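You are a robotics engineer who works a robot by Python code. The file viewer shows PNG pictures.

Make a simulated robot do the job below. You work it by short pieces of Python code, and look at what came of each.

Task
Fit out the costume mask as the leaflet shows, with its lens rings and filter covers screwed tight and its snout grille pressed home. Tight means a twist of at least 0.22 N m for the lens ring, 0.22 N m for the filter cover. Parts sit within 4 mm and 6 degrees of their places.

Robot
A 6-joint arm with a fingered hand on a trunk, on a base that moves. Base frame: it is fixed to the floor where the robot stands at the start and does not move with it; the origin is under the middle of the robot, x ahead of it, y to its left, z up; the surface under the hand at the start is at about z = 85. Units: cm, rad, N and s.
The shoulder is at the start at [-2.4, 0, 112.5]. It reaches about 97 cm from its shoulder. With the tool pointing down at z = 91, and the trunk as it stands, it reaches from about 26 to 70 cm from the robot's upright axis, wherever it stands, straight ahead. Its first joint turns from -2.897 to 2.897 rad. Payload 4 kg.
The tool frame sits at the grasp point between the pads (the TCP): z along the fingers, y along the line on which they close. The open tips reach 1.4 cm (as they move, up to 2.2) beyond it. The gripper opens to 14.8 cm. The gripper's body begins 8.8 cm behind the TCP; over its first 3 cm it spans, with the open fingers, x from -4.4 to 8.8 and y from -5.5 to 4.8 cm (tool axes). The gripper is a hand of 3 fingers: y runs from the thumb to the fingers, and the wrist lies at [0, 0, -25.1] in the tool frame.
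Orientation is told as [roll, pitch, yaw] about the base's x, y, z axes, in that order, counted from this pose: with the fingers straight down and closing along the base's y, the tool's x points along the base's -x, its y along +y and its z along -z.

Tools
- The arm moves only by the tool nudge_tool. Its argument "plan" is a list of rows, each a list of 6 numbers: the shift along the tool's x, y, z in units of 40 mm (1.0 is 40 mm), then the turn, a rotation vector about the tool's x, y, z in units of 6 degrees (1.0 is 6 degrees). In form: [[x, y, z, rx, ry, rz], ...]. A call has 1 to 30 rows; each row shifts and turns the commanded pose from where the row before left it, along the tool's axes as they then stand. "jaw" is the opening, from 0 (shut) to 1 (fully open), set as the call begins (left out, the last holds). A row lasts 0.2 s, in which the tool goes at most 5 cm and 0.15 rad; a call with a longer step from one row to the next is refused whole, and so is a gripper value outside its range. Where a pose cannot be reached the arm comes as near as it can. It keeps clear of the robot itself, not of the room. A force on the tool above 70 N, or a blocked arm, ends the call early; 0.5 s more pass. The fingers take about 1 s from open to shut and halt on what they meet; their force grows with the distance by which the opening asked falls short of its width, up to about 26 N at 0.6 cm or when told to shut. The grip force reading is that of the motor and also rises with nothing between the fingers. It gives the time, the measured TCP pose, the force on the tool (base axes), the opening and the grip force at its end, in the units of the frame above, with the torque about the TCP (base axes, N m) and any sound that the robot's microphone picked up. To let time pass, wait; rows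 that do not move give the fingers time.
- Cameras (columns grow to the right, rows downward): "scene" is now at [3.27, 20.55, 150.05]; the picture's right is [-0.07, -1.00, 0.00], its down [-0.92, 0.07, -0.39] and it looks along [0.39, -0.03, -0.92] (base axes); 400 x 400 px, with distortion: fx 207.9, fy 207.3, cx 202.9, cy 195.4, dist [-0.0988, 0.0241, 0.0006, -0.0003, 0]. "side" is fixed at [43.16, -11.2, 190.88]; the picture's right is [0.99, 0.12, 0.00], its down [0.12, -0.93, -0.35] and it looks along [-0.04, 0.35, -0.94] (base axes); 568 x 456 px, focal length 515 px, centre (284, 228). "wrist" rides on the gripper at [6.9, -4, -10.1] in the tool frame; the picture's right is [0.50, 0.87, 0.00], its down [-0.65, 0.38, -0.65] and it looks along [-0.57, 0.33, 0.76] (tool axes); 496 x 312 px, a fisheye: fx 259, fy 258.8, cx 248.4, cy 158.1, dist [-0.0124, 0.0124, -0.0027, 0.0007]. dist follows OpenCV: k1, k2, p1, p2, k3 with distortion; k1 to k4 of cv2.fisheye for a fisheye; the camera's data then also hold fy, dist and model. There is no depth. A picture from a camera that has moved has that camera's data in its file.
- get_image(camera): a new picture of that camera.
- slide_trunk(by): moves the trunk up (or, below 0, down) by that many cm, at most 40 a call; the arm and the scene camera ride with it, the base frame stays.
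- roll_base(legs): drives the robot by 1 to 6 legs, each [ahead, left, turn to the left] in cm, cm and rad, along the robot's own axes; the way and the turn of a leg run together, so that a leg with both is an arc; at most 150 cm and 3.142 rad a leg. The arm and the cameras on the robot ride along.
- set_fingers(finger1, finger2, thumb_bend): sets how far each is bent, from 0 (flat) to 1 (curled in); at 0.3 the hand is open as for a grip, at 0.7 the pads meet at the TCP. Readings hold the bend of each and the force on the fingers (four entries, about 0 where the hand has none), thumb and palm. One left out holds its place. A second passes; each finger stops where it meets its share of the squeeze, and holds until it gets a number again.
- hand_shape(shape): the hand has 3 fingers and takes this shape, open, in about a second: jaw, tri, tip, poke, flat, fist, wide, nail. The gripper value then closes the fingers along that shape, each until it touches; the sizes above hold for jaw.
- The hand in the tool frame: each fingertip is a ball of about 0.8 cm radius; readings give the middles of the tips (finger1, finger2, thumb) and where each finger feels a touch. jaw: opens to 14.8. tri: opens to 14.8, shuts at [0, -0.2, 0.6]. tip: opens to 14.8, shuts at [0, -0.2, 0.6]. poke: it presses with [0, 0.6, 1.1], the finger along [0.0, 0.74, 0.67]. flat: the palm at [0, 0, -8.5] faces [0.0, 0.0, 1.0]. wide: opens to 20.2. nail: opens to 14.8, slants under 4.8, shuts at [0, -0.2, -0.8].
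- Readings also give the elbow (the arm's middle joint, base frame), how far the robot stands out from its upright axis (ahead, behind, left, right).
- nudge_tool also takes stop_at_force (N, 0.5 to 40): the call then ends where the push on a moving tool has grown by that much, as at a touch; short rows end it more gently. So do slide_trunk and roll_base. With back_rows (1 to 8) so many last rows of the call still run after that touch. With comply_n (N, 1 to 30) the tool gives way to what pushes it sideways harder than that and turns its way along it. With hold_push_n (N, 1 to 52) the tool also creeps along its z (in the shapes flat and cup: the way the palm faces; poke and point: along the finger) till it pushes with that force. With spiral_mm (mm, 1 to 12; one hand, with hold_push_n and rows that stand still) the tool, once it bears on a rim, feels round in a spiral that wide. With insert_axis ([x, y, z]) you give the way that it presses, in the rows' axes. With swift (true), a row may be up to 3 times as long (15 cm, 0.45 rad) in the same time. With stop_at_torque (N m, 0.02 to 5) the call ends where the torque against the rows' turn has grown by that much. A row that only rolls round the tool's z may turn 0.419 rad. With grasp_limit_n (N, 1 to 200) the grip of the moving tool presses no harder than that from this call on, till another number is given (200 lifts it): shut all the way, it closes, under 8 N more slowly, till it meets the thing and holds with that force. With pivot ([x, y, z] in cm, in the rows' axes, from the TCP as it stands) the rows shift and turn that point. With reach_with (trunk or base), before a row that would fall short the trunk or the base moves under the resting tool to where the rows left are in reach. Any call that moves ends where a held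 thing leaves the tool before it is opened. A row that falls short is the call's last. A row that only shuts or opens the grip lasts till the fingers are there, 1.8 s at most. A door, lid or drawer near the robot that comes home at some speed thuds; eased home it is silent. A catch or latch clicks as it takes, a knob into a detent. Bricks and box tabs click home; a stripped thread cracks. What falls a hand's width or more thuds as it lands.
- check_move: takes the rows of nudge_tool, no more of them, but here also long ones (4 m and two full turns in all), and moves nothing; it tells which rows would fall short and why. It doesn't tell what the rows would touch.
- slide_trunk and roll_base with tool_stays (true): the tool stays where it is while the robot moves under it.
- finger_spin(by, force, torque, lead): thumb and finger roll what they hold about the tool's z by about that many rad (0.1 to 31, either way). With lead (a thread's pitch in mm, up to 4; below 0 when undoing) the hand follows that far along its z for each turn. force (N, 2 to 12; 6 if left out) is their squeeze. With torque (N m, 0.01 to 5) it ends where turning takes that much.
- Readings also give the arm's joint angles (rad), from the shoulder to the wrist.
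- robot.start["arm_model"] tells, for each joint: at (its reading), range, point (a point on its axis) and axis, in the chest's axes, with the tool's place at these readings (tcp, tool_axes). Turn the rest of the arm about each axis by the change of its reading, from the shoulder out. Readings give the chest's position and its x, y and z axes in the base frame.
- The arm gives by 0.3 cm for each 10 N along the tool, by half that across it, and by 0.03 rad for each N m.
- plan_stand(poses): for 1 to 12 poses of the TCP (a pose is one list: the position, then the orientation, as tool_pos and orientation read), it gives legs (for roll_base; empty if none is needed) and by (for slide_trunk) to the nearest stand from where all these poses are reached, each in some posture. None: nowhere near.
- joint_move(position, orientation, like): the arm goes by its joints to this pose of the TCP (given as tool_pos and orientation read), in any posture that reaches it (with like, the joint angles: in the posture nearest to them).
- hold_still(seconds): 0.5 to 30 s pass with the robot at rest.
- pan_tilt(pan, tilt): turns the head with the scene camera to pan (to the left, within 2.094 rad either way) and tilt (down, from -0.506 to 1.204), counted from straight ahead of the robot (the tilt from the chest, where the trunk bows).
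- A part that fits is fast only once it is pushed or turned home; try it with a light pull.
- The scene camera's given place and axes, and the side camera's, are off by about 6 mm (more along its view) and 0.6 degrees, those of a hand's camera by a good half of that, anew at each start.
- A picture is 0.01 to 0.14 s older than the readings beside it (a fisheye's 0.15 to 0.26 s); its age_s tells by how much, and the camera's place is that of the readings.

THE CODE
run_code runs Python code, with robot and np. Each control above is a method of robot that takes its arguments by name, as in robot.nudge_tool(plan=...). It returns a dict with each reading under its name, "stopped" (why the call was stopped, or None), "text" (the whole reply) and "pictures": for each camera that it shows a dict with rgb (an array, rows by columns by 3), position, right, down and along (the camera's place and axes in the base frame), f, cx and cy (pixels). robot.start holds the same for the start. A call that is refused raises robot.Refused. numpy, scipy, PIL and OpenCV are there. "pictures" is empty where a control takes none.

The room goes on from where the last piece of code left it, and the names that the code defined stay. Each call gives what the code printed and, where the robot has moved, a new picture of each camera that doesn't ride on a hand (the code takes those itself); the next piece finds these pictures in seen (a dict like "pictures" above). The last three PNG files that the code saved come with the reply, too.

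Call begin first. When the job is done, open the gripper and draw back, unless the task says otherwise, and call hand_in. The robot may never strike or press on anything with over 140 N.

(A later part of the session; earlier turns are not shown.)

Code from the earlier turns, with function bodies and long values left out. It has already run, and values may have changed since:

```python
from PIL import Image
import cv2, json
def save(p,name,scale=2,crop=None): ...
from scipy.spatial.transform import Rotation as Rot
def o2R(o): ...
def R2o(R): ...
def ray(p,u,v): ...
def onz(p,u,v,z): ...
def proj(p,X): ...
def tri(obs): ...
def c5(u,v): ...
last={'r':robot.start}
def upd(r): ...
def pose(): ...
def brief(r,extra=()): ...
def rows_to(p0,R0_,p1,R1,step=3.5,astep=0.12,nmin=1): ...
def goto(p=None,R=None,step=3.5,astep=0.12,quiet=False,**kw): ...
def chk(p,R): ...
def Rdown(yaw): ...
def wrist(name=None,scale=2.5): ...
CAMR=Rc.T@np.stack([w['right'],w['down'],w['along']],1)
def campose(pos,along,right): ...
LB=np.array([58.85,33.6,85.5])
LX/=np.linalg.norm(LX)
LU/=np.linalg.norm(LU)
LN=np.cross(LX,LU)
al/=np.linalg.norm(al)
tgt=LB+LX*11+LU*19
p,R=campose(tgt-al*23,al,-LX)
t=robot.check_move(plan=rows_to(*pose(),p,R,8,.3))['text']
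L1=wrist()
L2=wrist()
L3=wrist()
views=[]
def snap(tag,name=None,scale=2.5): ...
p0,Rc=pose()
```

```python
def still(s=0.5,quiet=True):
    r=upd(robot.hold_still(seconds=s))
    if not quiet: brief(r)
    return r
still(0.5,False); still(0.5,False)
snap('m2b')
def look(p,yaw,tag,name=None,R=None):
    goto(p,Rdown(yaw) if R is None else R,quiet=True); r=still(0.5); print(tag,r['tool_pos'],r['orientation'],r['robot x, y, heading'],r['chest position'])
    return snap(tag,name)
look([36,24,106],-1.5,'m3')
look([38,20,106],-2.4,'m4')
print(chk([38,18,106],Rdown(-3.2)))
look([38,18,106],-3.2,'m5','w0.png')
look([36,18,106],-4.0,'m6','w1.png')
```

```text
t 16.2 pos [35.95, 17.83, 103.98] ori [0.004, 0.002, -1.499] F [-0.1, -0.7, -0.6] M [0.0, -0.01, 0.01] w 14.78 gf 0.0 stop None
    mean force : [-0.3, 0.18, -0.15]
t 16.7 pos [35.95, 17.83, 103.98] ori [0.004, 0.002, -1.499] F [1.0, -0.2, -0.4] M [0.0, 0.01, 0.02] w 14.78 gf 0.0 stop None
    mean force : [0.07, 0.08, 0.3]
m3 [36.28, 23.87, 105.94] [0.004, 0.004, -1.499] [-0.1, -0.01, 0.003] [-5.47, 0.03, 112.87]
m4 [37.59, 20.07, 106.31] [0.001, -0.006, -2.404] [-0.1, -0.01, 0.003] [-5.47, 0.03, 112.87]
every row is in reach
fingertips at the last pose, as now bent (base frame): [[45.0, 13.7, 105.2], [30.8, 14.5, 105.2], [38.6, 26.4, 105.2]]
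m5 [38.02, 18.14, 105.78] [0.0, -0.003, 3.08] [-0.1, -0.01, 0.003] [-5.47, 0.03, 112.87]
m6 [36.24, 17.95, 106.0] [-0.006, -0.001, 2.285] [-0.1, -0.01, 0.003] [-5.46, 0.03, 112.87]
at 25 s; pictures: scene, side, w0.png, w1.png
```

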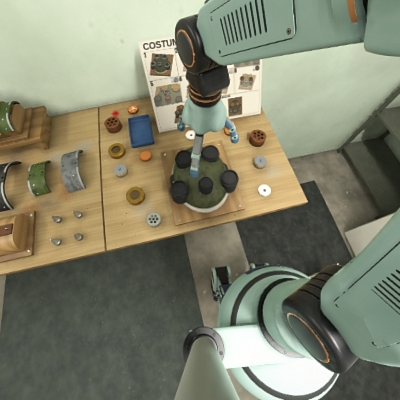

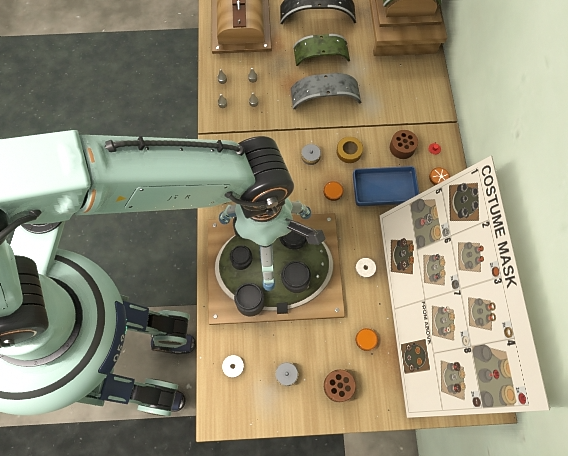

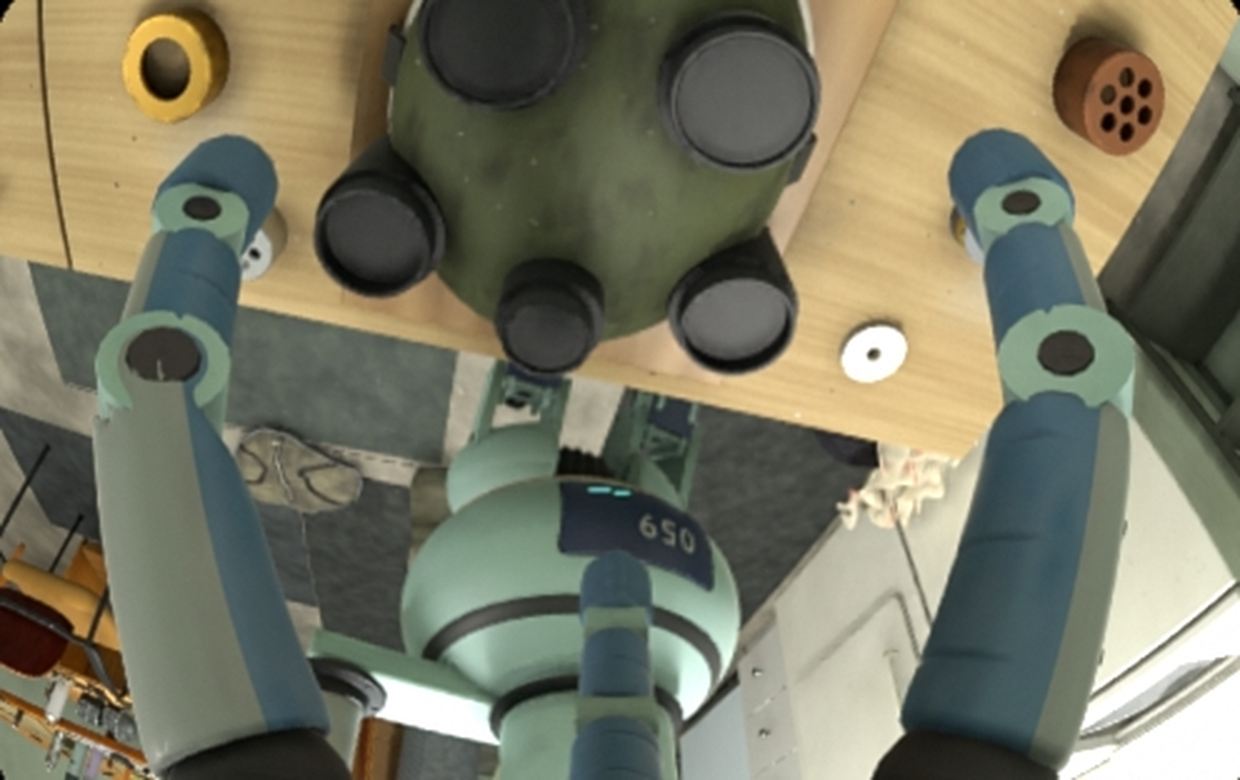

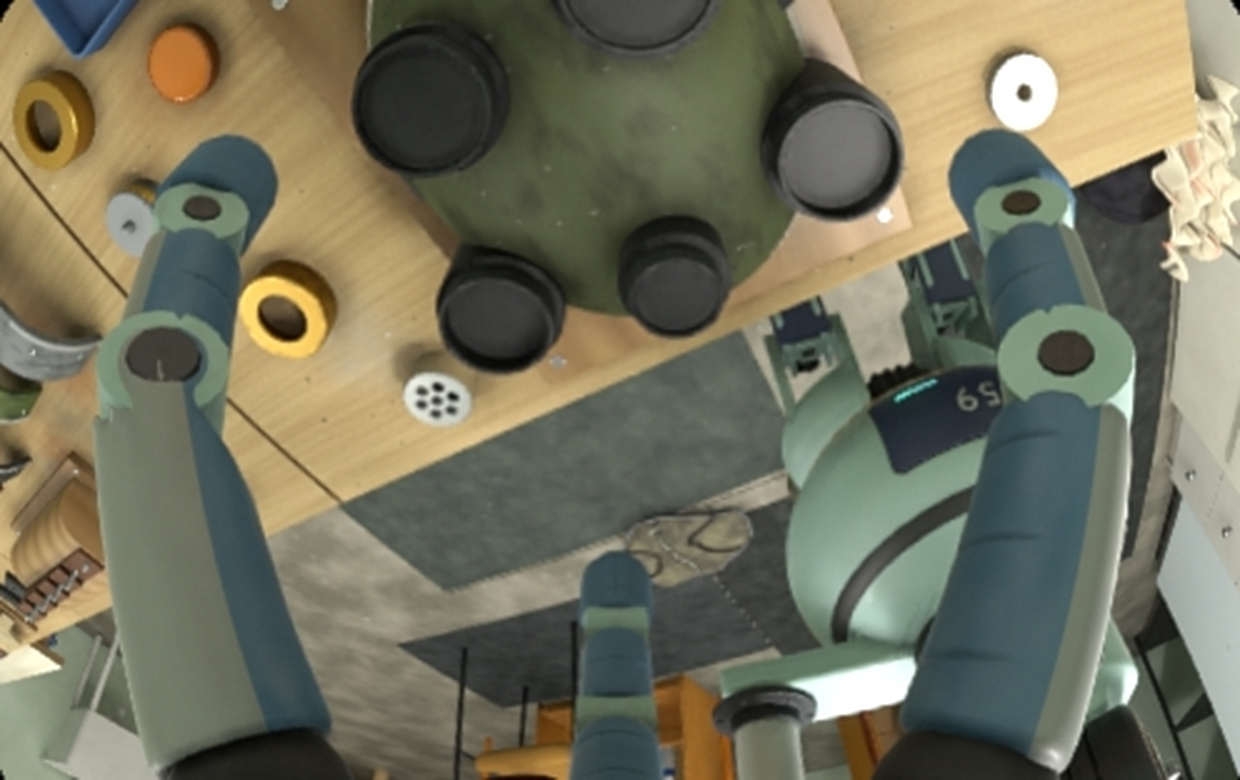

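```python
from scipy.optimize import least_squares
from scipy import ndimage as ndi
from PIL import ImageDraw
V={v['tag']:v for v in views}
def d25(t,u,v): return (V[t],u/2.5-.3,v/2.5-.3)
LM={'sFR':[d25('m0',384,243),d25('m2',772,370)],'sFL':[d25('m0',752,351),d25('m1',342,309),d25('m2',983,61)],'sNL':[d25('m1',806,329),d25('m6',558,361)],'sNR':[d25('m2',327,215),d25('m6',884,215)],
'pad1':[d25('m0',520,384),d25('m1',194,117),d25('m2',950,290)],'pad2':[d25('m2',358,374),d25('m5',874,353),d25('m6',1024,92)],
'gr':[d25('m0',1095,40),d25('m1',749,441),d25('m6',436,400)],'cov2':[d25('m0',120,185),d25('m2',643,543),d25('m5',1127,104)]}
LX3={}
for k,o in LM.items():
    X,e=tri(o);LX3[k]=X;print(k,X,e)
for v in views: print(v['tag'],v['tR'].T@(v['position']-v['tp']), np.degrees(Rot.from_matrix(CAMR.T@v['tR'].T@np.stack([v['right'],v['down'],v['along']],1)).as_rotvec()))
```

```text
sFR [51.19 10.82 85.87] [array([ 0.2, -0.6]), array([0.4, 0.3])]
sFL [47.76 30.89 86.01] [array([0.5, 1. ]), array([ 2.5, -1.7]), array([2.1, 1.2])]
sNL [22.91 26.82 85.39] [array([0.3, 0.5]), array([ 0.1, -0.5])]
sNR [26.35  6.35 85.56] [array([ 2.9, -1.4]), array([2.4, 1.8])]
pad1 [56.62 21.01 85.52] [array([0.5, 0.9]), array([ 3.2, -2. ]), array([2.1, 1.5])]
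pad2 [31.49 -3.18 84.81] [array([ 2.5, -1.9]), array([1. , 0.5]), array([1.8, 2.2])]
gr [22.89 35.22 85.78] [array([1. , 2.1]), array([ 1.2, -0.5]), array([ 0.5, -0.7])]
cov2 [53.42 -4.68 87.16] [array([ 0.8, -1.1]), array([ 1.5, -0.5]), array([1.5, 1.7])]
m0 [ 6.88 -3.9  -9.9 ] [0.15 0.09 0.23]
m1 [ 6.85 -3.95 -9.87] [ 0.09  0.08 -0.04]
m2 [  6.98  -3.98 -10.07] [ 0.3  -0.06  0.05]
m2b [  6.94  -4.   -10.07] [0.34 0.11 0.09]
m3 [  6.7   -4.18 -10.04] [0.13 0.16 0.11]
m4 [ 6.96 -4.07 -9.88] [0.05 0.13 0.  ]
m5 [  6.92  -4.04 -10.03] [0.18 0.21 0.1 ]
m6 [ 6.84 -4.16 -9.96] [ 0.17  0.18 -0.01]
at 25 s; pictures: none, as the robot has not moved
```

```python
def ortho(p,c,z,half=3,res=30,Rp=None):
    n=int(2*half*res); g=(np.arange(n)-(n-1)/2)/res
    a,b=np.meshgrid(g,g)   # col -> -y , row -> -x
    if Rp is None: P=np.stack([c[0]-b,c[1]-a,np.full_like(a,z)],-1)
    else: P=np.array([c[0],c[1],z])+(-b)[...,None]*Rp[:,0]+(-a)[...,None]*Rp[:,1]
    uv=proj(p,P.reshape(-1,3)).reshape(n,n,2).astype(np.float32)
    return cv2.remap(p['rgb'],uv[...,0],uv[...,1],cv2.INTER_CUBIC)
def blob(p,uv,sign,rad):
    g=p['rgb'].astype(float)
    g=g[...,2] if sign>0 else g.mean(2)
    f=sign*(ndi.gaussian_filter(g,rad*0.55)-ndi.gaussian_filter(g,rad*1.2))
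    u,v=int(round(uv[0])),int(round(uv[1])); s=5 if sign>0 else 4
    if u<s+3 or v<s+3 or u>495-s-3 or v>311-s-3: return None
    w=f[v-s:v+s+1,u-s:u+s+1]; j,i=np.unravel_index(w.argmax(),w.shape); v+=j-s;u+=i-s
    du=(f[v,u-1]-f[v,u+1])/(2*(f[v,u-1]-2*f[v,u]+f[v,u+1])); dv=(f[v-1,u]-f[v+1,u])/(2*(f[v-1,u]-2*f[v,u]+f[v+1,u]))
    return u+du,v+dv,f[v,u]
def sheet(cells,name,ncol):
    h=max(c.shape[0] for c in cells);w=max(c.shape[1] for c in cells);nr=-(-len(cells)//ncol)
    im=np.zeros((nr*(h+2),ncol*(w+2),3),np.uint8)
    for i,c in enumerate(cells): im[(i//ncol)*(h+2):(i//ncol)*(h+2)+c.shape[0],(i%ncol)*(w+2):(i%ncol)*(w+2)+c.shape[1]]=c
    Image.fromarray(im).save(name)
def crop(p,uv,h=14,s=4):
    M=np.array([[1/s,0,uv[0]-h+.5/s],[0,1/s,uv[1]-h+.5/s]])
    return cv2.warpAffine(p['rgb'],M,(2*h*s,2*h*s),flags=cv2.INTER_CUBIC|cv2.WARP_INVERSE_MAP)
cands=[];cells=[]
for k,X in LX3.items():
    for v in views:
        uv=proj(v,X)[0]; b=blob(v,uv,1 if k[0]=='s' else -1,2.5)
        if b is None or b[2]<5: continue
        c=crop(v,b[:2]); cv2.circle(c,(56,56),1,(255,0,0),-1); cv2.putText(c,'%d %s %s'%(len(cands),k,v['tag']),(1,11),0,.38,(255,0,255),1)
        cands.append((k,v['tag'],b[0],b[1]));cells.append(c)
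sheet(cells,'a.png',10)
```

```text
at 25 s; pictures: a.png
```

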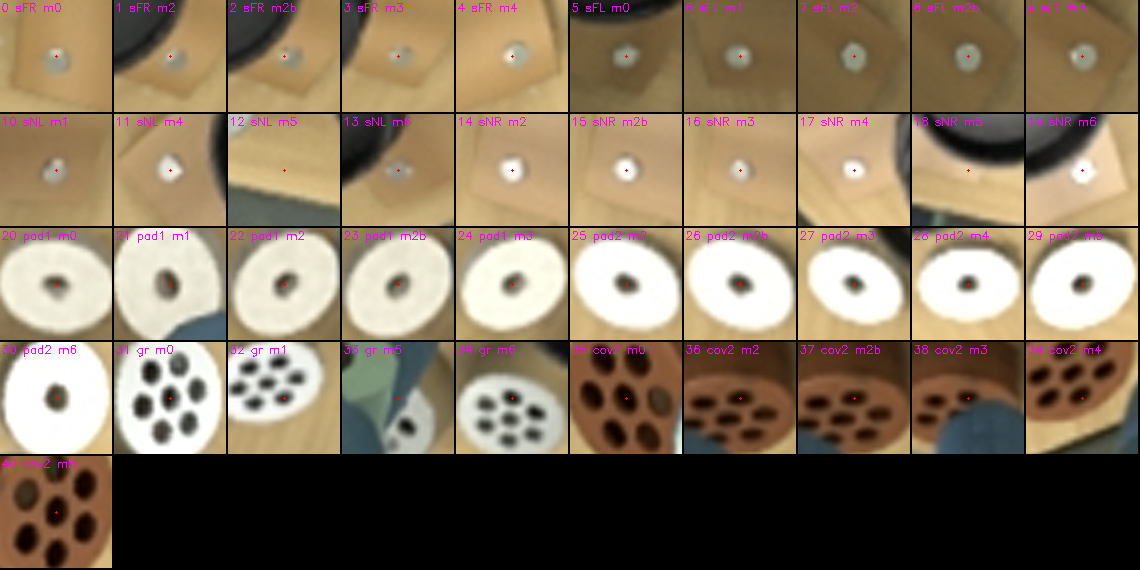

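```python
bad={12,18,32,33,34,36,37,38,39}
obs=[c for i,c in enumerate(cands) if i not in bad]
for k,t,uv in [('gr','m1',(749,441)),('gr','m6',(436,400)),('cov2','m2b',(643,543))]:
    b=blob(V[t],(uv[0]/2.5-.3,uv[1]/2.5-.3),-1,2.0); print(k,t,b,np.array(uv)/2.5-.3); obs.append((k,t,uv[0]/2.5-.3,uv[1]/2.5-.3))
def corr(p,x,src='cam'):
    q=dict(p)
    if src=='cam':
        Rc=np.stack([p['right'],p['down'],p['along']],1); U,_,W=np.linalg.svd(Rc);Rc=U@W; pos=np.array(p['position'])
    else:
        U,_,W=np.linalg.svd(CAMR); Rc=p['tR']@U@W; pos=p['tp']+p['tR']@np.array([6.9,-4,-10.])
    q['position']=pos+Rc@x[:3]; Rc=Rc@Rot.from_rotvec(x[3:6]).as_matrix()
    q['right'],q['down'],q['along']=Rc.T
    return q
def BA(obs,src,fitf=False):
    keys=sorted({o[0] for o in obs}); tags=sorted({o[1] for o in obs})
    def f(x):
        cs={t:corr(V[t],x[:6],src) for t in tags}
        if fitf:
            for c in cs.values(): c['f']=c['f']*(1+x[6]);c['fy']=c['fy']*(1+x[6]);c['cx']+=x[7];c['cy']+=x[8]
        return np.concatenate([proj(cs[t],x[9+3*keys.index(k):12+3*keys.index(k)])[0]-[u,v] for k,t,u,v in obs]+[x[:3]/.5*.5,x[3:6]/.01*.5,[x[6]/.01*.5,x[7]/3*.5,x[8]/3*.5]])
    x0=np.concatenate([np.zeros(9)]+[LX3[k] for k in keys])
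    s=least_squares(f,x0,loss='soft_l1',f_scale=.7)
    e=s.fun[:-9]; cov=np.linalg.inv(s.jac.T@s.jac)*e.var()
    print(src,'rms',e.std(),'t',s.x[:3],'r deg',np.degrees(s.x[3:6]),'f',s.x[6:9]*[100,1,1],'sd',np.sqrt(np.diag(cov))[:3],np.degrees(np.sqrt(np.diag(cov))[3:6]))
    return s.x[:6],{k:s.x[9+3*i:12+3*i] for i,k in enumerate(keys)},e.reshape(-1,2)
o2=[o for o in obs if o[1] not in('m0','m1','m2')]
for src in ['cam','tool']:
    x,P,e=BA(obs,src); print(P)
    x,P,e=BA(obs,src,True)
```

```text
gr m1 (np.float64(295.17661099959247), np.float64(172.3529262493655), np.float64(66.73663854927494)) [299.3 176.1]
gr m6 (np.float64(174.21218022768676), np.float64(159.867836668915), np.float64(41.407934449954865)) [174.1 159.7]
cov2 m2b (np.float64(256.99453969913753), np.float64(216.9898300649197), np.float64(23.617523198337224)) [256.9 216.9]
cam rms 0.48619431035590593 t [0.28 0.15 0.31] r deg [-0.16  0.03  0.38] f [ 0. -0. -0.] sd [0.14 0.35 0.4 ] [0.15 0.25 0.3 ]
{'cov2': array([52.58, -3.49, 88.55]), 'gr': array([23.8 , 33.92, 87.78]), 'pad1': array([55.63, 20.92, 86.74]), 'pad2': array([31.72, -2.35, 86.2 ]), 'sFL': array([47.23, 30.39, 87.23]), 'sFR': array([50.57, 11.26, 86.96]), 'sNL': array([23.46, 26.1 , 86.93]), 'sNR': array([26.76,  6.75, 86.71])}
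cam rms 0.4767046384643095 t [0.3  0.09 0.25] r deg [-0.3   0.03  0.39] f [0.57 0.23 1.14] sd [0.16 0.37 0.42] [0.32 0.39 0.31]
tool rms 0.49395528724449483 t [ 0.35 -0.01  0.05] r deg [-0.07 -0.08  0.58] f [-0.  0. -0.] sd [0.14 0.33 0.38] [0.18 0.29 0.33]
{'cov2': array([52.81, -4.01, 88.04]), 'gr': array([23.33, 34.48, 86.96]), 'pad1': array([56.39, 20.88, 85.87]), 'pad2': array([31.55, -2.74, 85.74]), 'sFL': array([47.68, 30.69, 86.43]), 'sFR': array([51.03, 10.89, 86.2 ]), 'sNL': array([23.09, 26.33, 86.28]), 'sNR': array([26.5 ,  6.46, 86.11])}
tool rms 0.4923523643600646 t [ 0.32 -0.05  0.01] r deg [-0.03 -0.2   0.56] f [ 0.12 -0.74 -0.46] sd [0.16 0.37 0.41] [0.32 0.43 0.35]
at 25 s; pictures: none, as the robot has not moved
```

```python
def lookcam(pos,along,yaw,tag,name=None):
    right=Rdown(yaw)@CAMR[:,0]
    p,R=campose(pos,along,right)
    t=chk(p,R)
    if 'every row' not in t: print(tag,t); return
    return look(p,0,tag,name,R)
look([36,18,112],-2.0,'n0')
look([36,18,112],-0.5,'n1')
lookcam([36,18,118],[0.15,0,-1],-0.5,'n2','w0.png')
lookcam([36,36,112],[0.15,0,-1],-0.5,'n3','w1.png')
lookcam([48,44,110],[0.3,0,-1],-0.5,'n4','w2.png')
```

```text
n0 [35.87, 18.1, 112.04] [0.005, -0.002, -1.999] [-0.1, -0.01, 0.003] [-5.47, 0.03, 112.87]
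n1 [35.94, 18.03, 111.98] [0.0, 0.002, -0.498] [-0.1, -0.01, 0.003] [-5.47, 0.03, 112.87]
n2 [37.58, 18.01, 105.34] [-0.315, 0.48, -0.585] [-0.1, -0.01, 0.003] [-5.47, 0.03, 112.87]
n3 [36.97, 36.03, 99.36] [-0.306, 0.485, -0.578] [-0.1, -0.01, 0.003] [-5.47, 0.02, 112.87]
n4 would fall short: row 2, 3 (row 2: joint 5 at its end (1 is at the shoulder); short by 1.8 cm and 0.017 rad; no clear posture reaches the last pose from here; it does with the base 20.0 cm ahead and 0.0 to the left; it does with the tool turned by [0.419, -0.244, -0.192] rad about the base axes; with reach_with the robot looks for a place from which the rows are in reach)
fingertips at the last pose, as now bent (base frame): [[47.0, 51.4, 98.5], [58.4, 44.6, 93.5], [47.4, 37.2, 98.6]]
at 37 s; pictures: scene, side, w0.png, w1.png
```

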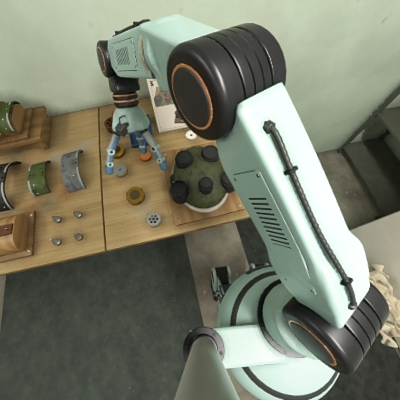

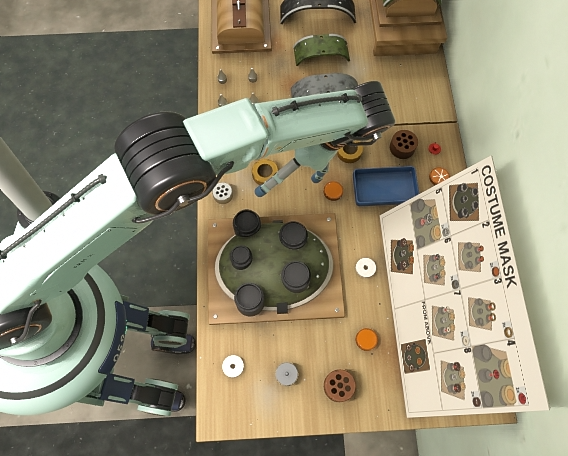

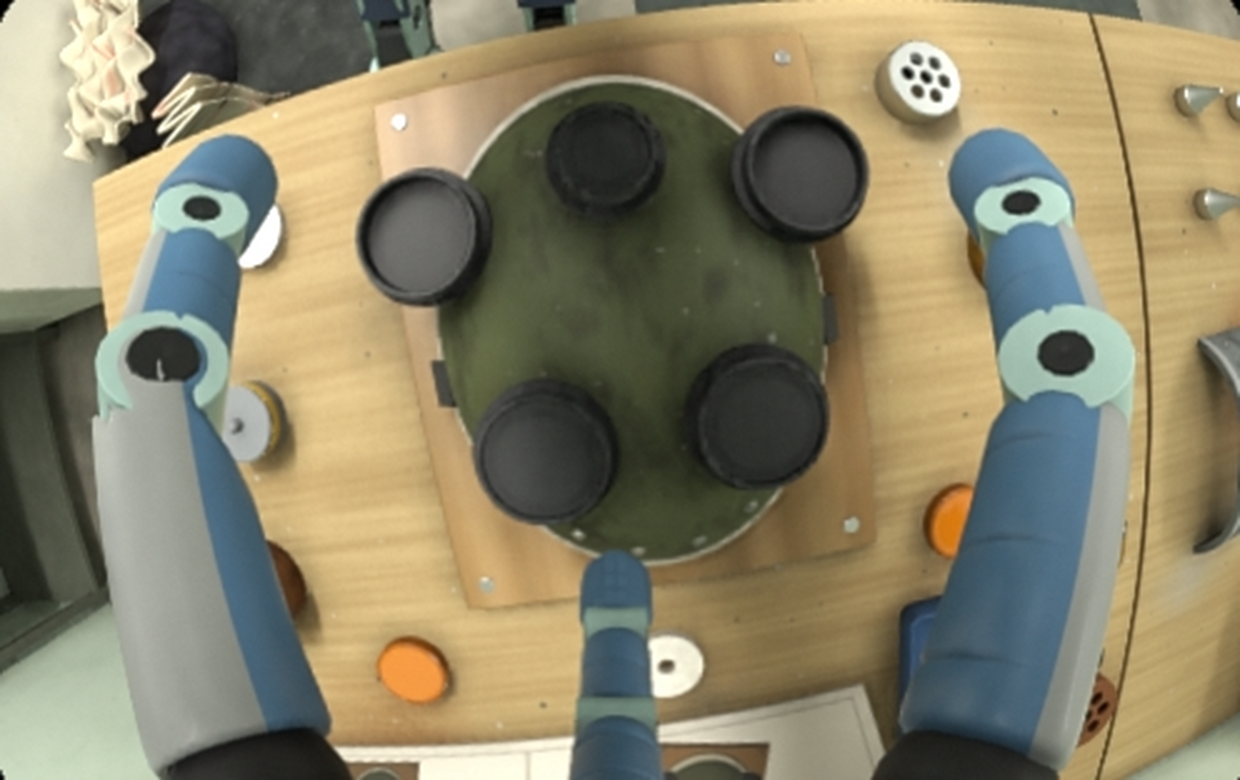

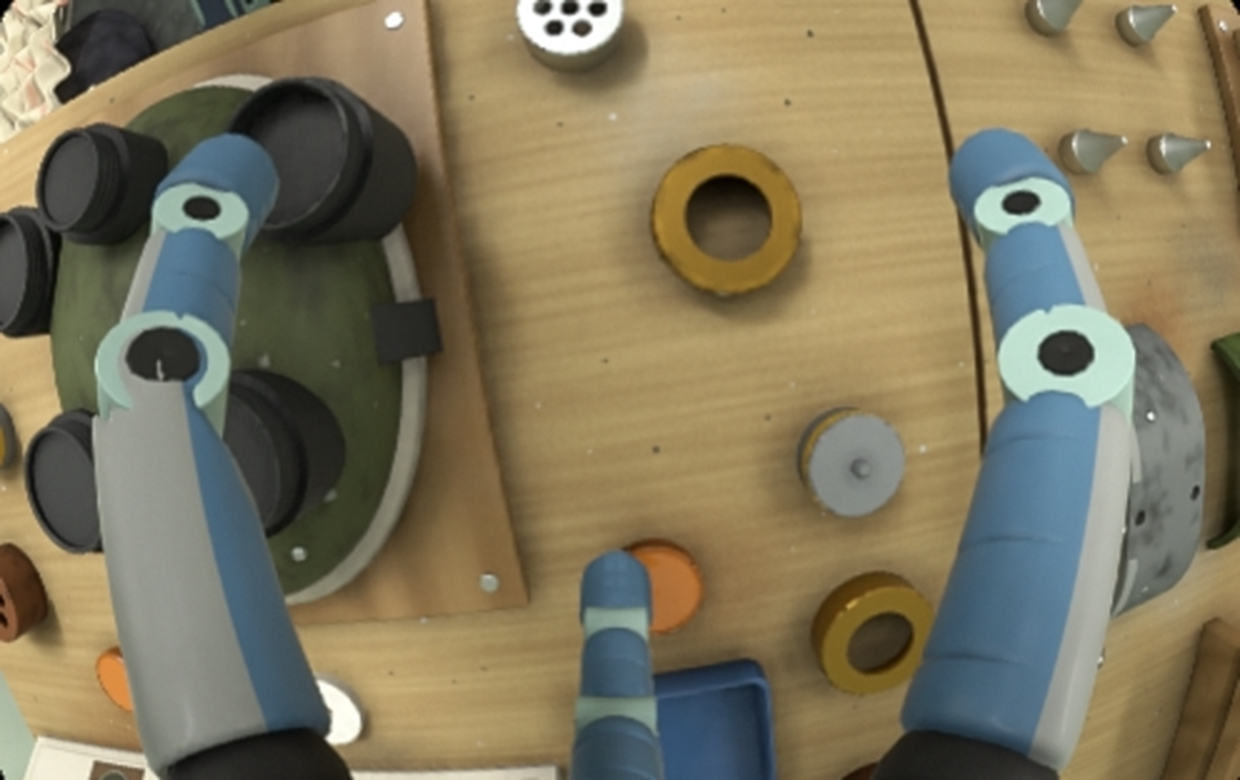

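```python
goto([40,40,100],Rdown(0),quiet=True)
look([46,42,94],0.2,'n5','w0.png')
look([30,39,96],1.0,'n6','w1.png')
look([34,38,100],-2.3,'n7','w2.png')
for p in [[70.5,52,90],[62.5,51.5,90],[57.8,6,88],[56.5,21,88],[23.3,34.5,88],[31.5,-2.7,88],[50.7,49,88]]:
    print(p,chk(p,Rdown(0)).split('\n')[0])
```

```text
n5 [45.79, 42.39, 93.63] [-0.001, 0.0, 0.194] [-0.1, -0.01, 0.003] [-5.46, 0.03, 112.87]
n6 [30.56, 38.52, 96.02] [-0.001, -0.001, 0.999] [-0.1, -0.01, 0.003] [-5.46, 0.03, 112.87]
n7 [31.84, 38.52, 98.03] [-0.001, 0.017, 2.411] [-0.1, -0.01, 0.003] [-5.46, 0.03, 112.87]
[70.5, 52, 90] would fall short: row 6, 7, 8, 9 (row 6: the arm is stretched; short by 4.9 cm and 0.279 rad; no clear posture reaches the last pose from here; it does with the base 21.2 cm ahead and 21.2 to the left; with reach_with the robot looks for a place from which the rows are in reach)
[62.5, 51.5, 90] would fall short: row 7, 8, 9 (row 7: the arm is stretched; short by 3.9 cm and 0.279 rad; no clear posture reaches the last pose from here; it does with the base 14.1 cm ahead and 14.1 to the left; with reach_with the robot looks for a place from which the rows are in reach)
[57.8, 6, 88] every row is in reach
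[56.5, 21, 88] every row is in reach
[23.3, 34.5, 88] every row is in reach
[31.5, -2.7, 88] every row is in reach
[50.7, 49, 88] every row is in reach
at 46 s; pictures: scene, side, w0.png, w1.png, w2.png
```

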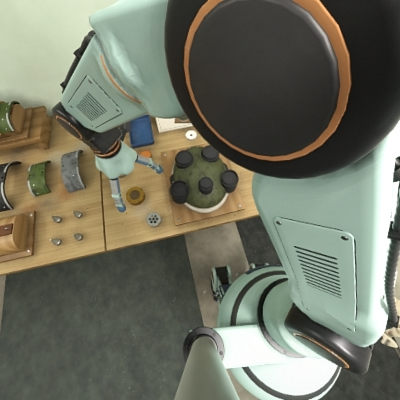

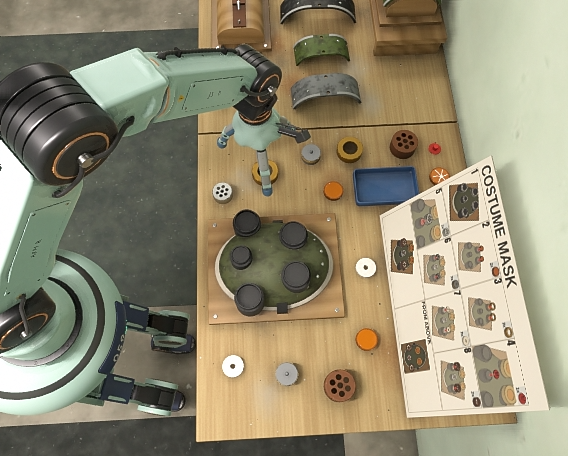

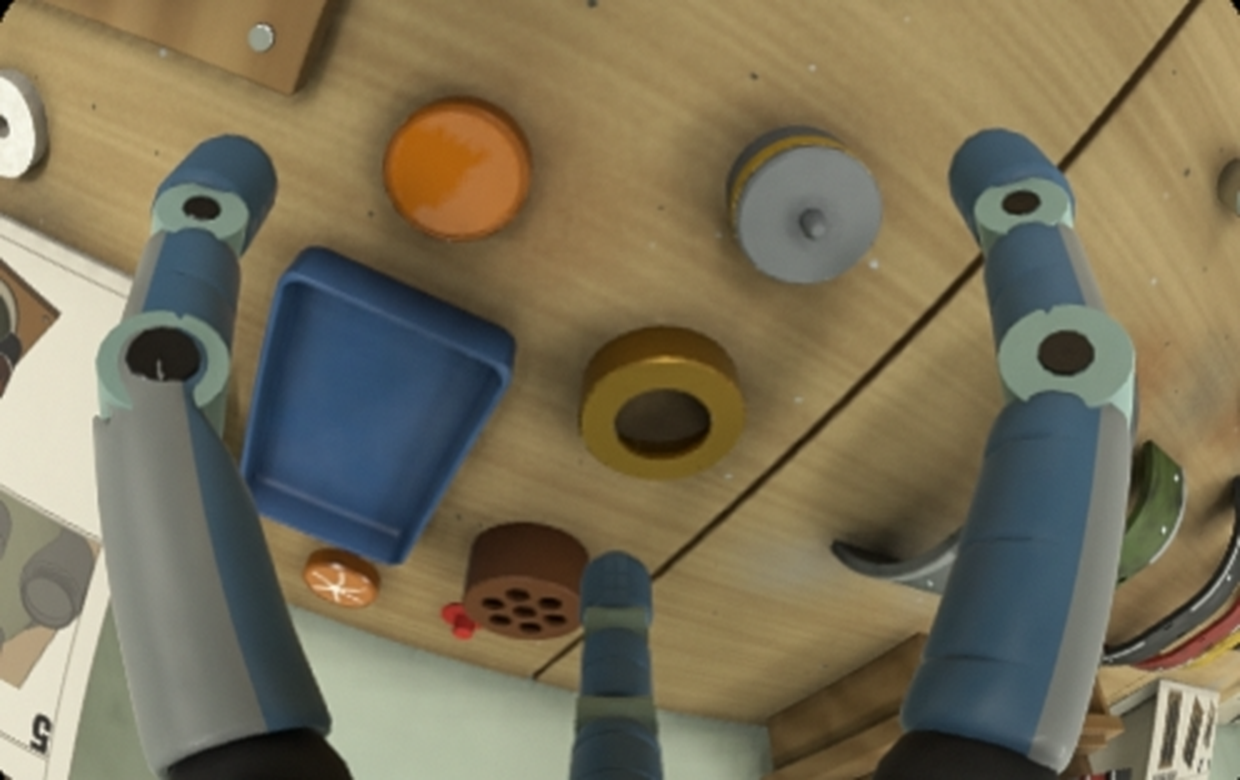

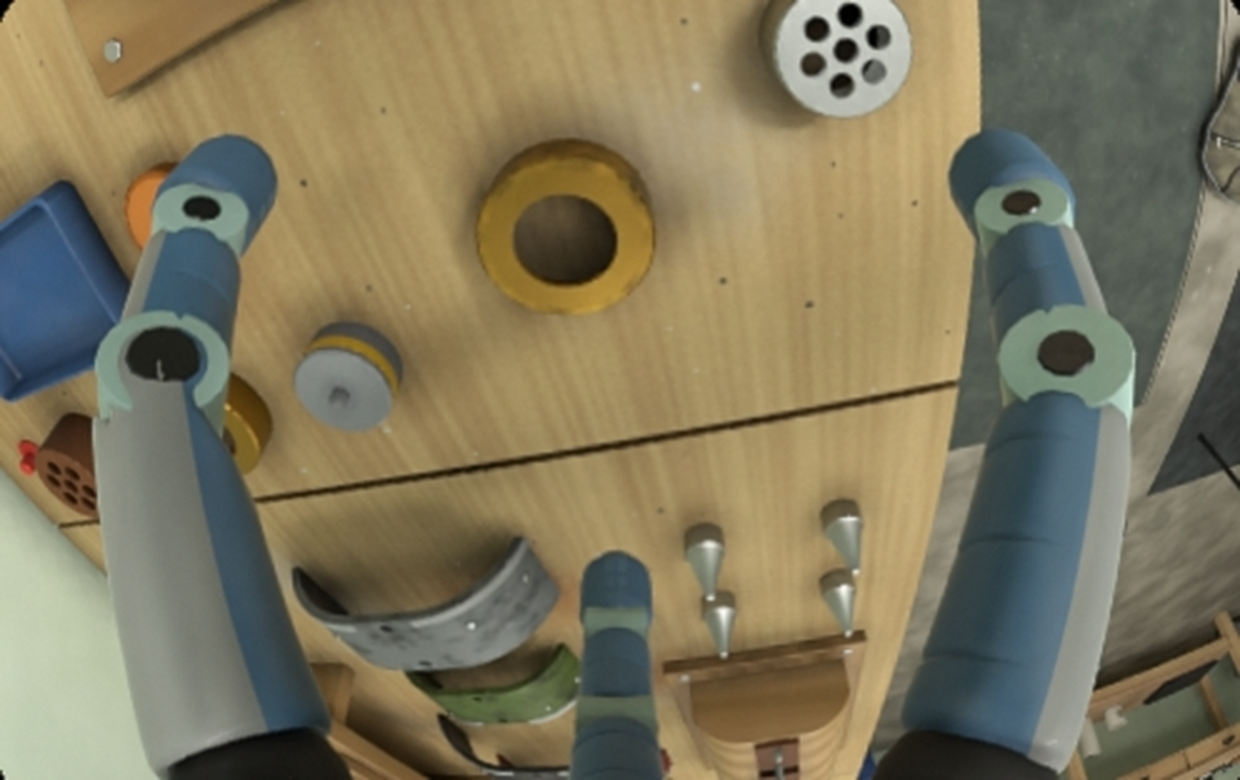

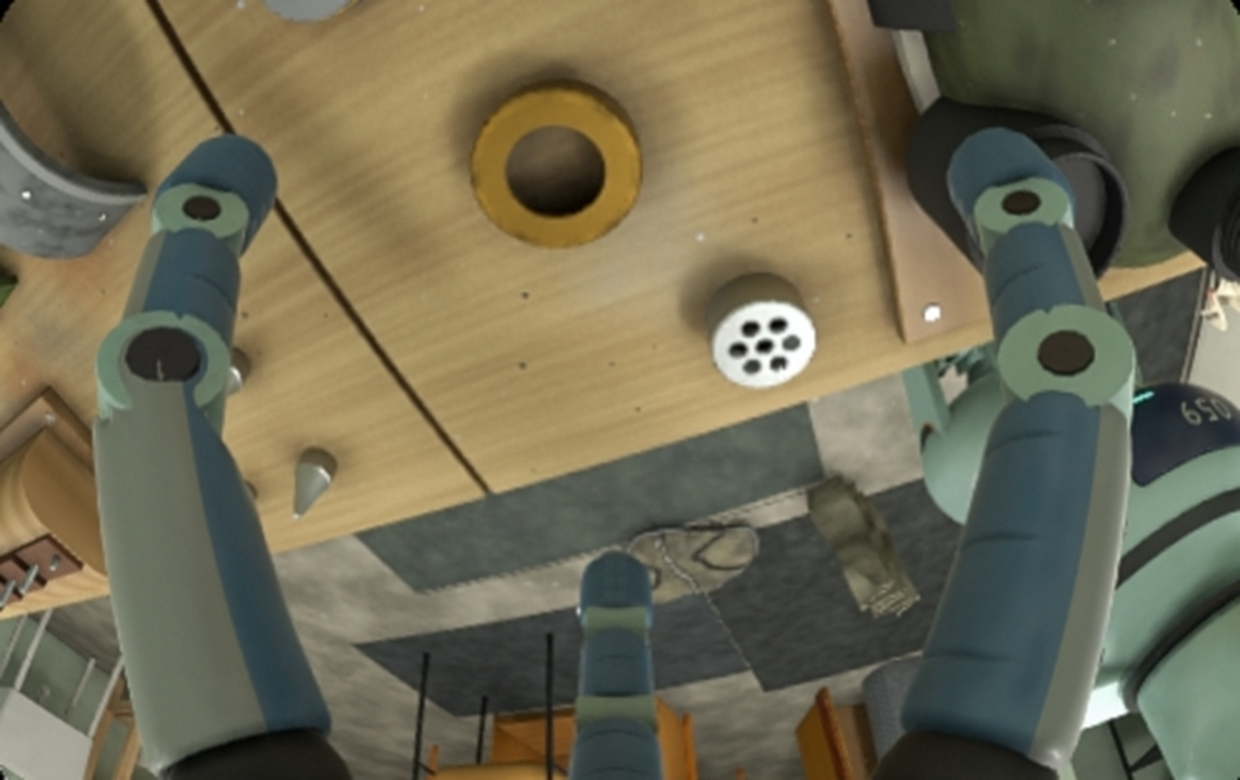

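```python
print(last['r']['text'])
V={v['tag']:v for v in views}
# finger mask (jaw open) from the picture
FM=np.zeros((312,496),np.uint8)
for poly in [[(230,125),(290,180),(250,300),(240,430),(345,730),(360,780),(140,780),(85,420),(90,330),(145,200)],[(1000,118),(1085,190),(1100,290),(1145,340),(1140,480),(1080,780),(860,780),(890,720),(990,400),(975,250),(938,180)],[(615,540),(662,570),(670,780),(562,780),(572,570)]]:
    cv2.fillPoly(FM,[(np.array(poly)/2.5).astype(np.int32)],1)
xm=np.array([.33,0,.08,*np.radians([-.1,-.05,.5])])
def specks(v,x):
    g=v['rgb'].astype(float); y=g.mean(2)
    f=ndi.gaussian_filter(y,.8)-ndi.gaussian_filter(y,2.2)
    out=[];c=corr(v,x,'cam')
    sm=np.stack([ndi.median_filter(g[...,i],9) for i in range(3)],-1)
    wood=(sm[...,0]>sm[...,2]*1.35)&(sm[...,0]>110)&(sm[...,1]>sm[...,0]*.72)&(sm[...,1]<sm[...,0]*.92)&(sm[...,2]>55)
    wood=ndi.binary_erosion(wood&(FM==0),iterations=4)
    for s in (1,-1):
        h=s*f; mx=(h==ndi.maximum_filter(h,7))&(h>5.5)&wood
        for j,i in zip(*np.nonzero(mx)):
            dxx=h[j,i-1]-2*h[j,i]+h[j,i+1];dyy=h[j-1,i]-2*h[j,i]+h[j+1,i];dxy=(h[j+1,i+1]+h[j-1,i-1]-h[j+1,i-1]-h[j-1,i+1])/4
            if dxx*dyy-dxy**2<.17*(dxx+dyy)**2: continue
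            u=i+(h[j,i-1]-h[j,i+1])/2/dxx;w=j+(h[j-1,i]-h[j+1,i])/2/dyy
            X=onz(c,u,w,85)
            if np.linalg.norm(X-c['position'])<45: out.append((s,v['tag'],u,w,X))
    return out
sp=[s for v in views for s in specks(v,xm)]
print(len(sp))
from scipy.cluster.hierarchy import fclusterdata
cl=fclusterdata(np.array([[*s[4][:2],s[0]*5] for s in sp]),0.9,criterion='distance',method='average')
so=[]
for c in set(cl):
    m=[s for s,k in zip(sp,cl) if k==c]; tg=[s[1] for s in m]
    if len(set(tg)-{'m2'})>=3 and len(set(tg))==len(tg):
        LX3['k%d'%c]=np.mean([s[4] for s in m],0); so+=[('k%d'%c,s[1],s[2],s[3]) for s in m]; print(c,LX3['k%d'%c],tg,np.std([s[4] for s in m],0))
```

```text
time_s: 46.1
tool_pos: [31.84, 38.52, 98.03]
orientation: [-0.001, 0.017, 2.411]
force: [0.7, 1.3, 0.1]
mean force: [0.21, -0.03, 0.07]
moment: [-0.01, 0.04, 0.01]
width: 14.78
grip_force: 0.1
shape: jaw
bend: [0.3, 0.3, 0.3]
finger forces: [0.1, 0.0, 0.0, 0.0, 0.0, 0.0]
fingertips: [[7.11, 4.12, 0.6], [-7.15, 4.05, 0.53], [0.01, -8.17, 0.62]]
joint angles: [-0.878, 0.461, 0.0, 1.728, -0.155, 0.874, -3.009]
elbow: [14.61, 15.33, 142.22]
trunk travel left (down, up): [-27.5, 4.2]
robot x, y, heading: [-0.1, -0.01, 0.003]
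stands out: [42.4, 27.8, 45.8, 26.0]
chest position: [-5.46, 0.03, 112.87]
chest axes: [[0.9912, 0.0, -0.1322], [0.0, 1.0, 0.0], [0.1322, 0.0, 0.9912]]
head pan, tilt: [-0.073, 1.169]
326
2 [28.39  4.73 85.  ] ['m2', 'm2b', 'n0', 'n2'] [0.13 0.13 0.  ]
5 [23.79  8.61 85.  ] ['m2', 'm2b', 'm4', 'm5', 'm6', 'n0', 'n2', 'n3'] [0.13 0.04 0.  ]
7 [32.36 -0.24 85.  ] ['m5', 'm6', 'n1'] [0.36 0.05 0.  ]
9 [33.96 -1.1  85.  ] ['m2', 'm5', 'm6', 'n2'] [0.09 0.21 0.  ]
11 [26.19  5.86 85.  ] ['m2', 'm2b', 'm3', 'm4', 'n0'] [0.09 0.13 0.  ]
12 [25.36  4.96 85.  ] ['m6', 'n0', 'n2'] [0.14 0.02 0.  ]
13 [60.01 13.68 85.  ] ['m0', 'm2', 'm2b', 'm4', 'n2'] [0.21 0.05 0.  ]
15 [53.33  9.55 85.  ] ['m0', 'm2', 'm2b', 'm3', 'm4', 'n0', 'n2'] [0.13 0.17 0.  ]
16 [52.07 10.65 85.  ] ['m2', 'm2b', 'm3', 'n0'] [0.12 0.1  0.  ]
19 [49.45  5.03 85.  ] ['m0', 'm5', 'n0', 'n1', 'n2'] [0.2  0.14 0.  ]
28 [51.62 10.48 85.  ] ['m0', 'm2', 'm2b', 'm3', 'm4', 'n0', 'n1', 'n2'] [0.16 0.25 0.  ]
30 [52.17  8.77 85.  ] ['m0', 'm2', 'm2b', 'm4', 'n0', 'n2'] [0.19 0.09 0.  ]
31 [61.78 10.85 85.  ] ['m0', 'm2', 'm2b', 'n2'] [0.26 0.04 0.  ]
39 [49.25 -1.49 85.  ] ['m0', 'm5', 'n2'] [0.26 0.13 0.  ]
41 [38.89  4.51 85.  ] ['m2', 'm2b', 'm3', 'm4', 'm5', 'n0', 'n1', 'n2'] [0.11 0.09 0.  ]
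43 [42.16  7.61 85.  ] ['m0', 'n1', 'n2'] [0.21 0.17 0.  ]
47 [59.36 17.34 85.  ] ['m1', 'm2', 'm2b', 'm3', 'm4'] [0.07 0.06 0.  ]
55 [51.05 23.12 85.  ] ['m3', 'n0', 'n5'] [0.06 0.25 0.  ]
58 [53.89 24.96 85.  ] ['m0', 'm3', 'n0', 'n2', 'n3', 'n5'] [0.18 0.09 0.  ]
62 [53.97 28.25 85.  ] ['m0', 'm3', 'n3', 'n5', 'n6'] [0.16 0.13 0.  ]
63 [53.1  29.77 85.  ] ['m3', 'n3', 'n6'] [0.16 0.12 0.  ]
75 [50.62 27.08 85.  ] ['m3', 'n3', 'n5'] [0.19 0.08 0.  ]
76 [48.3  30.96 85.  ] ['m1', 'm2', 'm2b', 'm3', 'n1', 'n2', 'n3', 'n6'] [0.13 0.44 0.  ]
82 [40.4  42.62 85.  ] ['n3', 'n5', 'n6'] [0.16 0.19 0.  ]
85 [41.92 37.9  85.  ] ['m0', 'm1', 'n1', 'n2', 'n3', 'n6'] [0.15 0.17 0.  ]
86 [38.09 35.7  85.  ] ['m0', 'n3', 'n6'] [0.15 0.21 0.  ]
89 [38.99 43.65 85.  ] ['n3', 'n5', 'n6'] [0.15 0.19 0.  ]
115 [28.21 33.59 85.  ] ['m6', 'n2', 'n3', 'n6', 'n7'] [0.14 0.12 0.  ]
120 [27.75 35.85 85.  ] ['m0', 'm6', 'n3', 'n6', 'n7'] [0.15 0.19 0.  ]
126 [23.99 31.37 85.  ] ['m5', 'n2', 'n3', 'n7'] [0.09 0.12 0.  ]
141 [19.49 40.06 85.  ] ['m0', 'n2', 'n6', 'n7'] [0.15 0.24 0.  ]
142 [23.05 38.56 85.  ] ['n2', 'n3', 'n6'] [0.15 0.13 0.  ]
143 [22.37 40.64 85.  ] ['m0', 'n3', 'n6', 'n7'] [0.14 0.23 0.  ]
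144 [26.71 43.36 85.  ] ['m0', 'm5', 'n3', 'n6', 'n7'] [0.13 0.22 0.  ]
145 [23.25 44.57 85.  ] ['m0', 'm5', 'n2', 'n3', 'n6', 'n7'] [0.14 0.21 0.  ]
at 46 s; pictures: none, as the robot has not moved
```

```python
def BA2(obs,src,x0m,fitf=False,posesd=None,flat=True):
    keys=sorted({o[0] for o in obs}); tags=sorted({o[1] for o in obs})
    ki=np.array([keys.index(o[0]) for o in obs]); ti=np.array([tags.index(o[1]) for o in obs]); uv=np.array([o[2:4] for o in obs])
    nk=len(keys);nt=len(tags)
    def f(x):
        P=x[9:9+3*nk].reshape(-1,3); e=np.zeros((len(obs),2)); D=x[9+3*nk:].reshape(-1,6)
        for j,t in enumerate(tags):
            c=corr(V[t],x[:6]+(D[j] if posesd else 0),src)
            if fitf: c['f']=c['f']*(1+x[6]);c['fy']=c['fy']*(1+x[6]);c['cx']+=x[7];c['cy']+=x[8]
            e[ti==j]=proj(c,P[ki[ti==j]])-uv[ti==j]
        pr=[x[:3]/.5*.3,x[3:6]/.01*.3,[x[6]/.01*.3,x[7]/3*.3,x[8]/3*.3]]
        if posesd: pr.append((D/np.array([posesd[0]]*3+[posesd[1]]*3)*.3).ravel())
        return np.concatenate([e.ravel()]+pr)
    x0=np.concatenate([x0m,np.zeros(3)]+[LX3[k] for k in keys]+([np.zeros(6*nt)] if posesd else []))
    s=least_squares(f,x0,loss='soft_l1',f_scale=.4,x_scale='jac',max_nfev=40)
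    e=s.fun[:2*len(obs)]; cov=np.linalg.inv(s.jac.T@s.jac)*.3**2
    print(src,'rms %.2f med %.2f'%(e.std(),np.median(abs(e))),'t',s.x[:3],'r deg',np.degrees(s.x[3:6]),'f',s.x[6:9]*[100,1,1],'sd',np.sqrt(np.diag(cov))[:3],np.degrees(np.sqrt(np.diag(cov))[3:6]))
    return s.x,{k:s.x[9+3*i:12+3*i] for i,k in enumerate(keys)},e.reshape(-1,2),tags
allo=[o for o in so+obs if o[1]!='m2' and o[0] not in ('k11','k16','k28','k76','k7','k9','k43','k55','k75','k39','k12')]
for k in ['sFR','sFL','sNL','sNR','pad1','pad2','gr','cov2']: LX3[k]=P[k]
for t in ['n0','n1','n2','n3','n5','n6','n7']:
    for k in ['sFR','sFL','sNL','sNR']:
        uv=proj(corr(V[t],xm),LX3[k])[0]; b=blob(V[t],uv,1,2.5)
        if b and b[2]>10 and not FM[int(b[1]),int(b[0])] and np.hypot(b[0]-uv[0],b[1]-uv[1])<4: allo.append((k,t,b[0],b[1]))
for src in ['cam','tool']:
    x,P2,e,tags=BA2(allo,src,xm)
    keep=[o for o,ee in zip(allo,e) if np.hypot(*ee)<1.5]
    x,P2,e,tags=BA2(keep,src,xm)
    print(np.array([v[2] for k,v in P2.items() if k[0]=='k']))
    x,P2,e,tags=BA2(keep,src,xm,posesd=(.07,.002))
    print(np.array([v[2] for k,v in P2.items() if k[0]=='k']),{k:v for k,v in P2.items() if k[0]!='k'})
```

```text
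cam rms 0.60 med 0.28 t [ 0.17 -0.14  0.64] r deg [0.18 0.19 0.36] f [-0. -0.  0.] sd [0.03 0.03 0.03] [0.05 0.04 0.04]
cam rms 0.45 med 0.23 t [ 0.18 -0.13  0.71] r deg [0.23 0.13 0.43] f [ 0.  0. -0.] sd [0.03 0.03 0.03] [0.05 0.04 0.04]
[84.56 84.57 84.62 84.46 84.59 84.39 84.78 84.75 84.7  85.31 84.41 85.57 84.4  84.54 84.32 85.   84.36 84.36 84.56 84.36 84.3  84.64 84.69 84.32]
cam rms 0.14 med 0.08 t [ 0.24 -0.2   0.46] r deg [-0.07  0.11  0.36] f [ 0. -0. -0.] sd [0.05 0.09 0.12] [0.08 0.11 0.14]
[84.7  84.71 84.81 84.62 84.71 84.59 84.72 84.73 84.72 85.31 84.64 85.63 84.63 84.46 84.51 84.77 84.66 84.68 84.69 84.71 84.67 84.75 84.73 84.71] {'cov2': array([53.  , -4.01, 87.6 ]), 'gr': array([23.6 , 33.99, 86.98]), 'pad1': array([56.32, 20.97, 85.47]), 'pad2': array([31.66, -2.71, 85.27]), 'sFL': array([47.59, 30.69, 86.01]), 'sFR': array([51.12, 10.92, 85.68]), 'sNL': array([23.07, 26.22, 85.86]), 'sNR': array([26.62,  6.61, 85.91])}
tool rms 0.53 med 0.28 t [ 0.32 -0.13  0.46] r deg [0.1  0.14 0.22] f [-0.  0. -0.] sd [0.03 0.03 0.03] [0.05 0.05 0.03]
code14:18: RuntimeWarning: invalid value encountered in sqrt
  print(src,'rms %.2f med %.2f'%(e.std(),np.median(abs(e))),'t',s.x[:3],'r deg',np.degrees(s.x[3:6]),'f',s.x[6:9]*[100,1,1],'sd',np.sqrt(np.diag(cov))[:3],np.degrees(np.sqrt(np.diag(cov))[3:6]))
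tool rms 0.46 med 0.26 t [ 0.34 -0.11  0.48] r deg [0.14 0.06 0.28] f [ 0. -0.  0.] sd [0.03  nan 0.03] [ nan 0.05 0.03]
[84.74 84.79 84.83 84.93 84.84 84.51 84.82 84.86 84.81 85.43 84.88 85.96 84.93 85.01 84.75 85.04 84.78 84.52 84.89 84.82 84.78 84.85 84.85 80.08]
tool rms 0.14 med 0.08 t [ 0.22 -0.09  0.29] r deg [0.04 0.27 0.28] f [ 0. -0.  0.] sd [0.05 0.09 0.11] [0.07 0.1  0.13]
[  84.84   84.86   84.97   84.77   84.89   84.75   84.86   84.86   84.86   85.42   84.89   85.8    84.86   84.61   84.75   84.85   84.86   84.83
   84.84   84.86   84.85   84.89   84.87 -128.86] {'cov2': array([53.  , -3.82, 87.98]), 'gr': array([23.51, 33.99, 87.14]), 'pad1': array([56.46, 21.01, 85.56]), 'pad2': array([31.73, -2.68, 85.55]), 'sFL': array([47.63, 30.76, 86.14]), 'sFR': array([51.18, 10.98, 85.93]), 'sNL': array([23.01, 26.2 , 86.03]), 'sNR': array([26.63,  6.51, 86.  ])}
at 46 s; pictures: none, as the robot has not moved
```

```python
U,_,W=np.linalg.svd(np.mean([v['tR'].T@np.stack([v['right'],v['down'],v['along']],1) for v in views[3:]],0)); CAMRn=U@W
CAMPn=np.mean([v['tR'].T@(v['position']-v['tp']) for v in views[3:]],0); print(CAMPn,CAMRn, np.std([v['tR'].T@(v['position']-v['tp']) for v in views[3:]],0))
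CAMPn=np.array([6.9,-4,-10.05])
def corr(p,x,src='avg'):
    q=dict(p)
    Rc1=np.stack([p['right'],p['down'],p['along']],1); p1=np.array(p['position'])
    Rc2=p['tR']@CAMRn; p2=p['tp']+p['tR']@CAMPn
    w={'cam':1,'tool':0,'avg':.5}[src]
    U,_,W=np.linalg.svd(w*Rc1+(1-w)*Rc2);Rc=U@W; pos=w*p1+(1-w)*p2
    q['position']=pos+Rc@x[:3]; Rc=Rc@Rot.from_rotvec(x[3:6]).as_matrix()
    q['right'],q['down'],q['along']=Rc.T
    return q
x,P2,e,tags=BA2(allo,'avg',xm,posesd=(.06,.002))
keep=[o for o,ee in zip(allo,e) if np.hypot(*ee)<.8]
cnt={k:sum(o[0]==k for o in keep) for k in P2}; keep=[o for o in keep if cnt[o[0]]>=2]
for src in ['cam','tool','avg']:
    x,P2,e,tags=BA2(keep,src,xm,posesd=(.06,.002))
    D=x[9+3*len(P2):].reshape(-1,6); print(D.std(0)*[1,1,1,1000,1000,1000],np.median([v[2] for k,v in P2.items() if k[0]=='k']))
XM=x[:6].copy(); LMK=dict(P2)
CV={t:corr(V[t],XM+D[j]) for j,t in enumerate(tags)}
print(tags,{k:v for k,v in P2.items() if k[0]!='k'})
socks={'eyeL':[40.6,23.9,93.7],'eyeR':[42.15,15.5,93.7],'snout':[30.8,17.8,94.3],'filL':[30.5,26,92.1],'filR':[33.4,10.1,92.3]}
def bright(im,g=.55,k=1.6): return (np.clip((im/255.*k),0,1)**g*255).astype(np.uint8)
cells=[]
for s in ['eyeL','filL','snout']:
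    for t in ['m0','m1','m2b','m5','n2']:
        cells.append(bright(crop(CV[t],proj(CV[t],socks[s])[0],40,4)))
sheet(cells,'a.png',5)
```

```text
[ 6.83 -4.03 -9.96] [[ 0.5  -0.66 -0.57]
 [ 0.87  0.38  0.33]
 [-0.   -0.65  0.76]] [0.1  0.09 0.08]
avg rms 0.14 med 0.07 t [ 0.22 -0.17  0.39] r deg [-0.09  0.18  0.23] f [-0. -0.  0.] sd [0.04 0.08 0.1 ] [0.07 0.1  0.12]
cam rms 0.15 med 0.08 t [ 0.23 -0.2   0.43] r deg [-0.06  0.17  0.27] f [ 0.  0. -0.] sd [0.04 0.08 0.1 ] [0.07 0.1  0.12]
[0.04 0.04 0.03 1.46 1.55 1.2 ] 84.69889422816198
tool rms 0.14 med 0.08 t [ 0.21 -0.13  0.34] r deg [-0.13  0.19  0.2 ] f [-0.  0.  0.] sd [0.05 0.08 0.1 ] [0.07 0.1  0.12]
[0.05 0.02 0.03 0.93 1.27 0.78] 84.86951329690541
avg rms 0.14 med 0.07 t [ 0.22 -0.17  0.39] r deg [-0.09  0.18  0.23] f [-0. -0.  0.] sd [0.04 0.08 0.1 ] [0.07 0.1  0.12]
[0.04 0.03 0.01 1.05 1.18 0.85] 84.79013048098264
['m0', 'm1', 'm2b', 'm3', 'm4', 'm5', 'm6', 'n0', 'n1', 'n2', 'n3', 'n5', 'n6', 'n7'] {'cov2': array([53.01, -3.83, 87.84]), 'gr': array([23.53, 34.  , 87.05]), 'pad1': array([56.41, 21.03, 85.51]), 'pad2': array([31.73, -2.69, 85.42]), 'sFL': array([47.61, 30.76, 86.08]), 'sFR': array([51.16, 11.  , 85.84]), 'sNL': array([23.04, 26.21, 85.95]), 'sNR': array([26.64,  6.53, 85.91])}
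at 46 s; pictures: a.png
```

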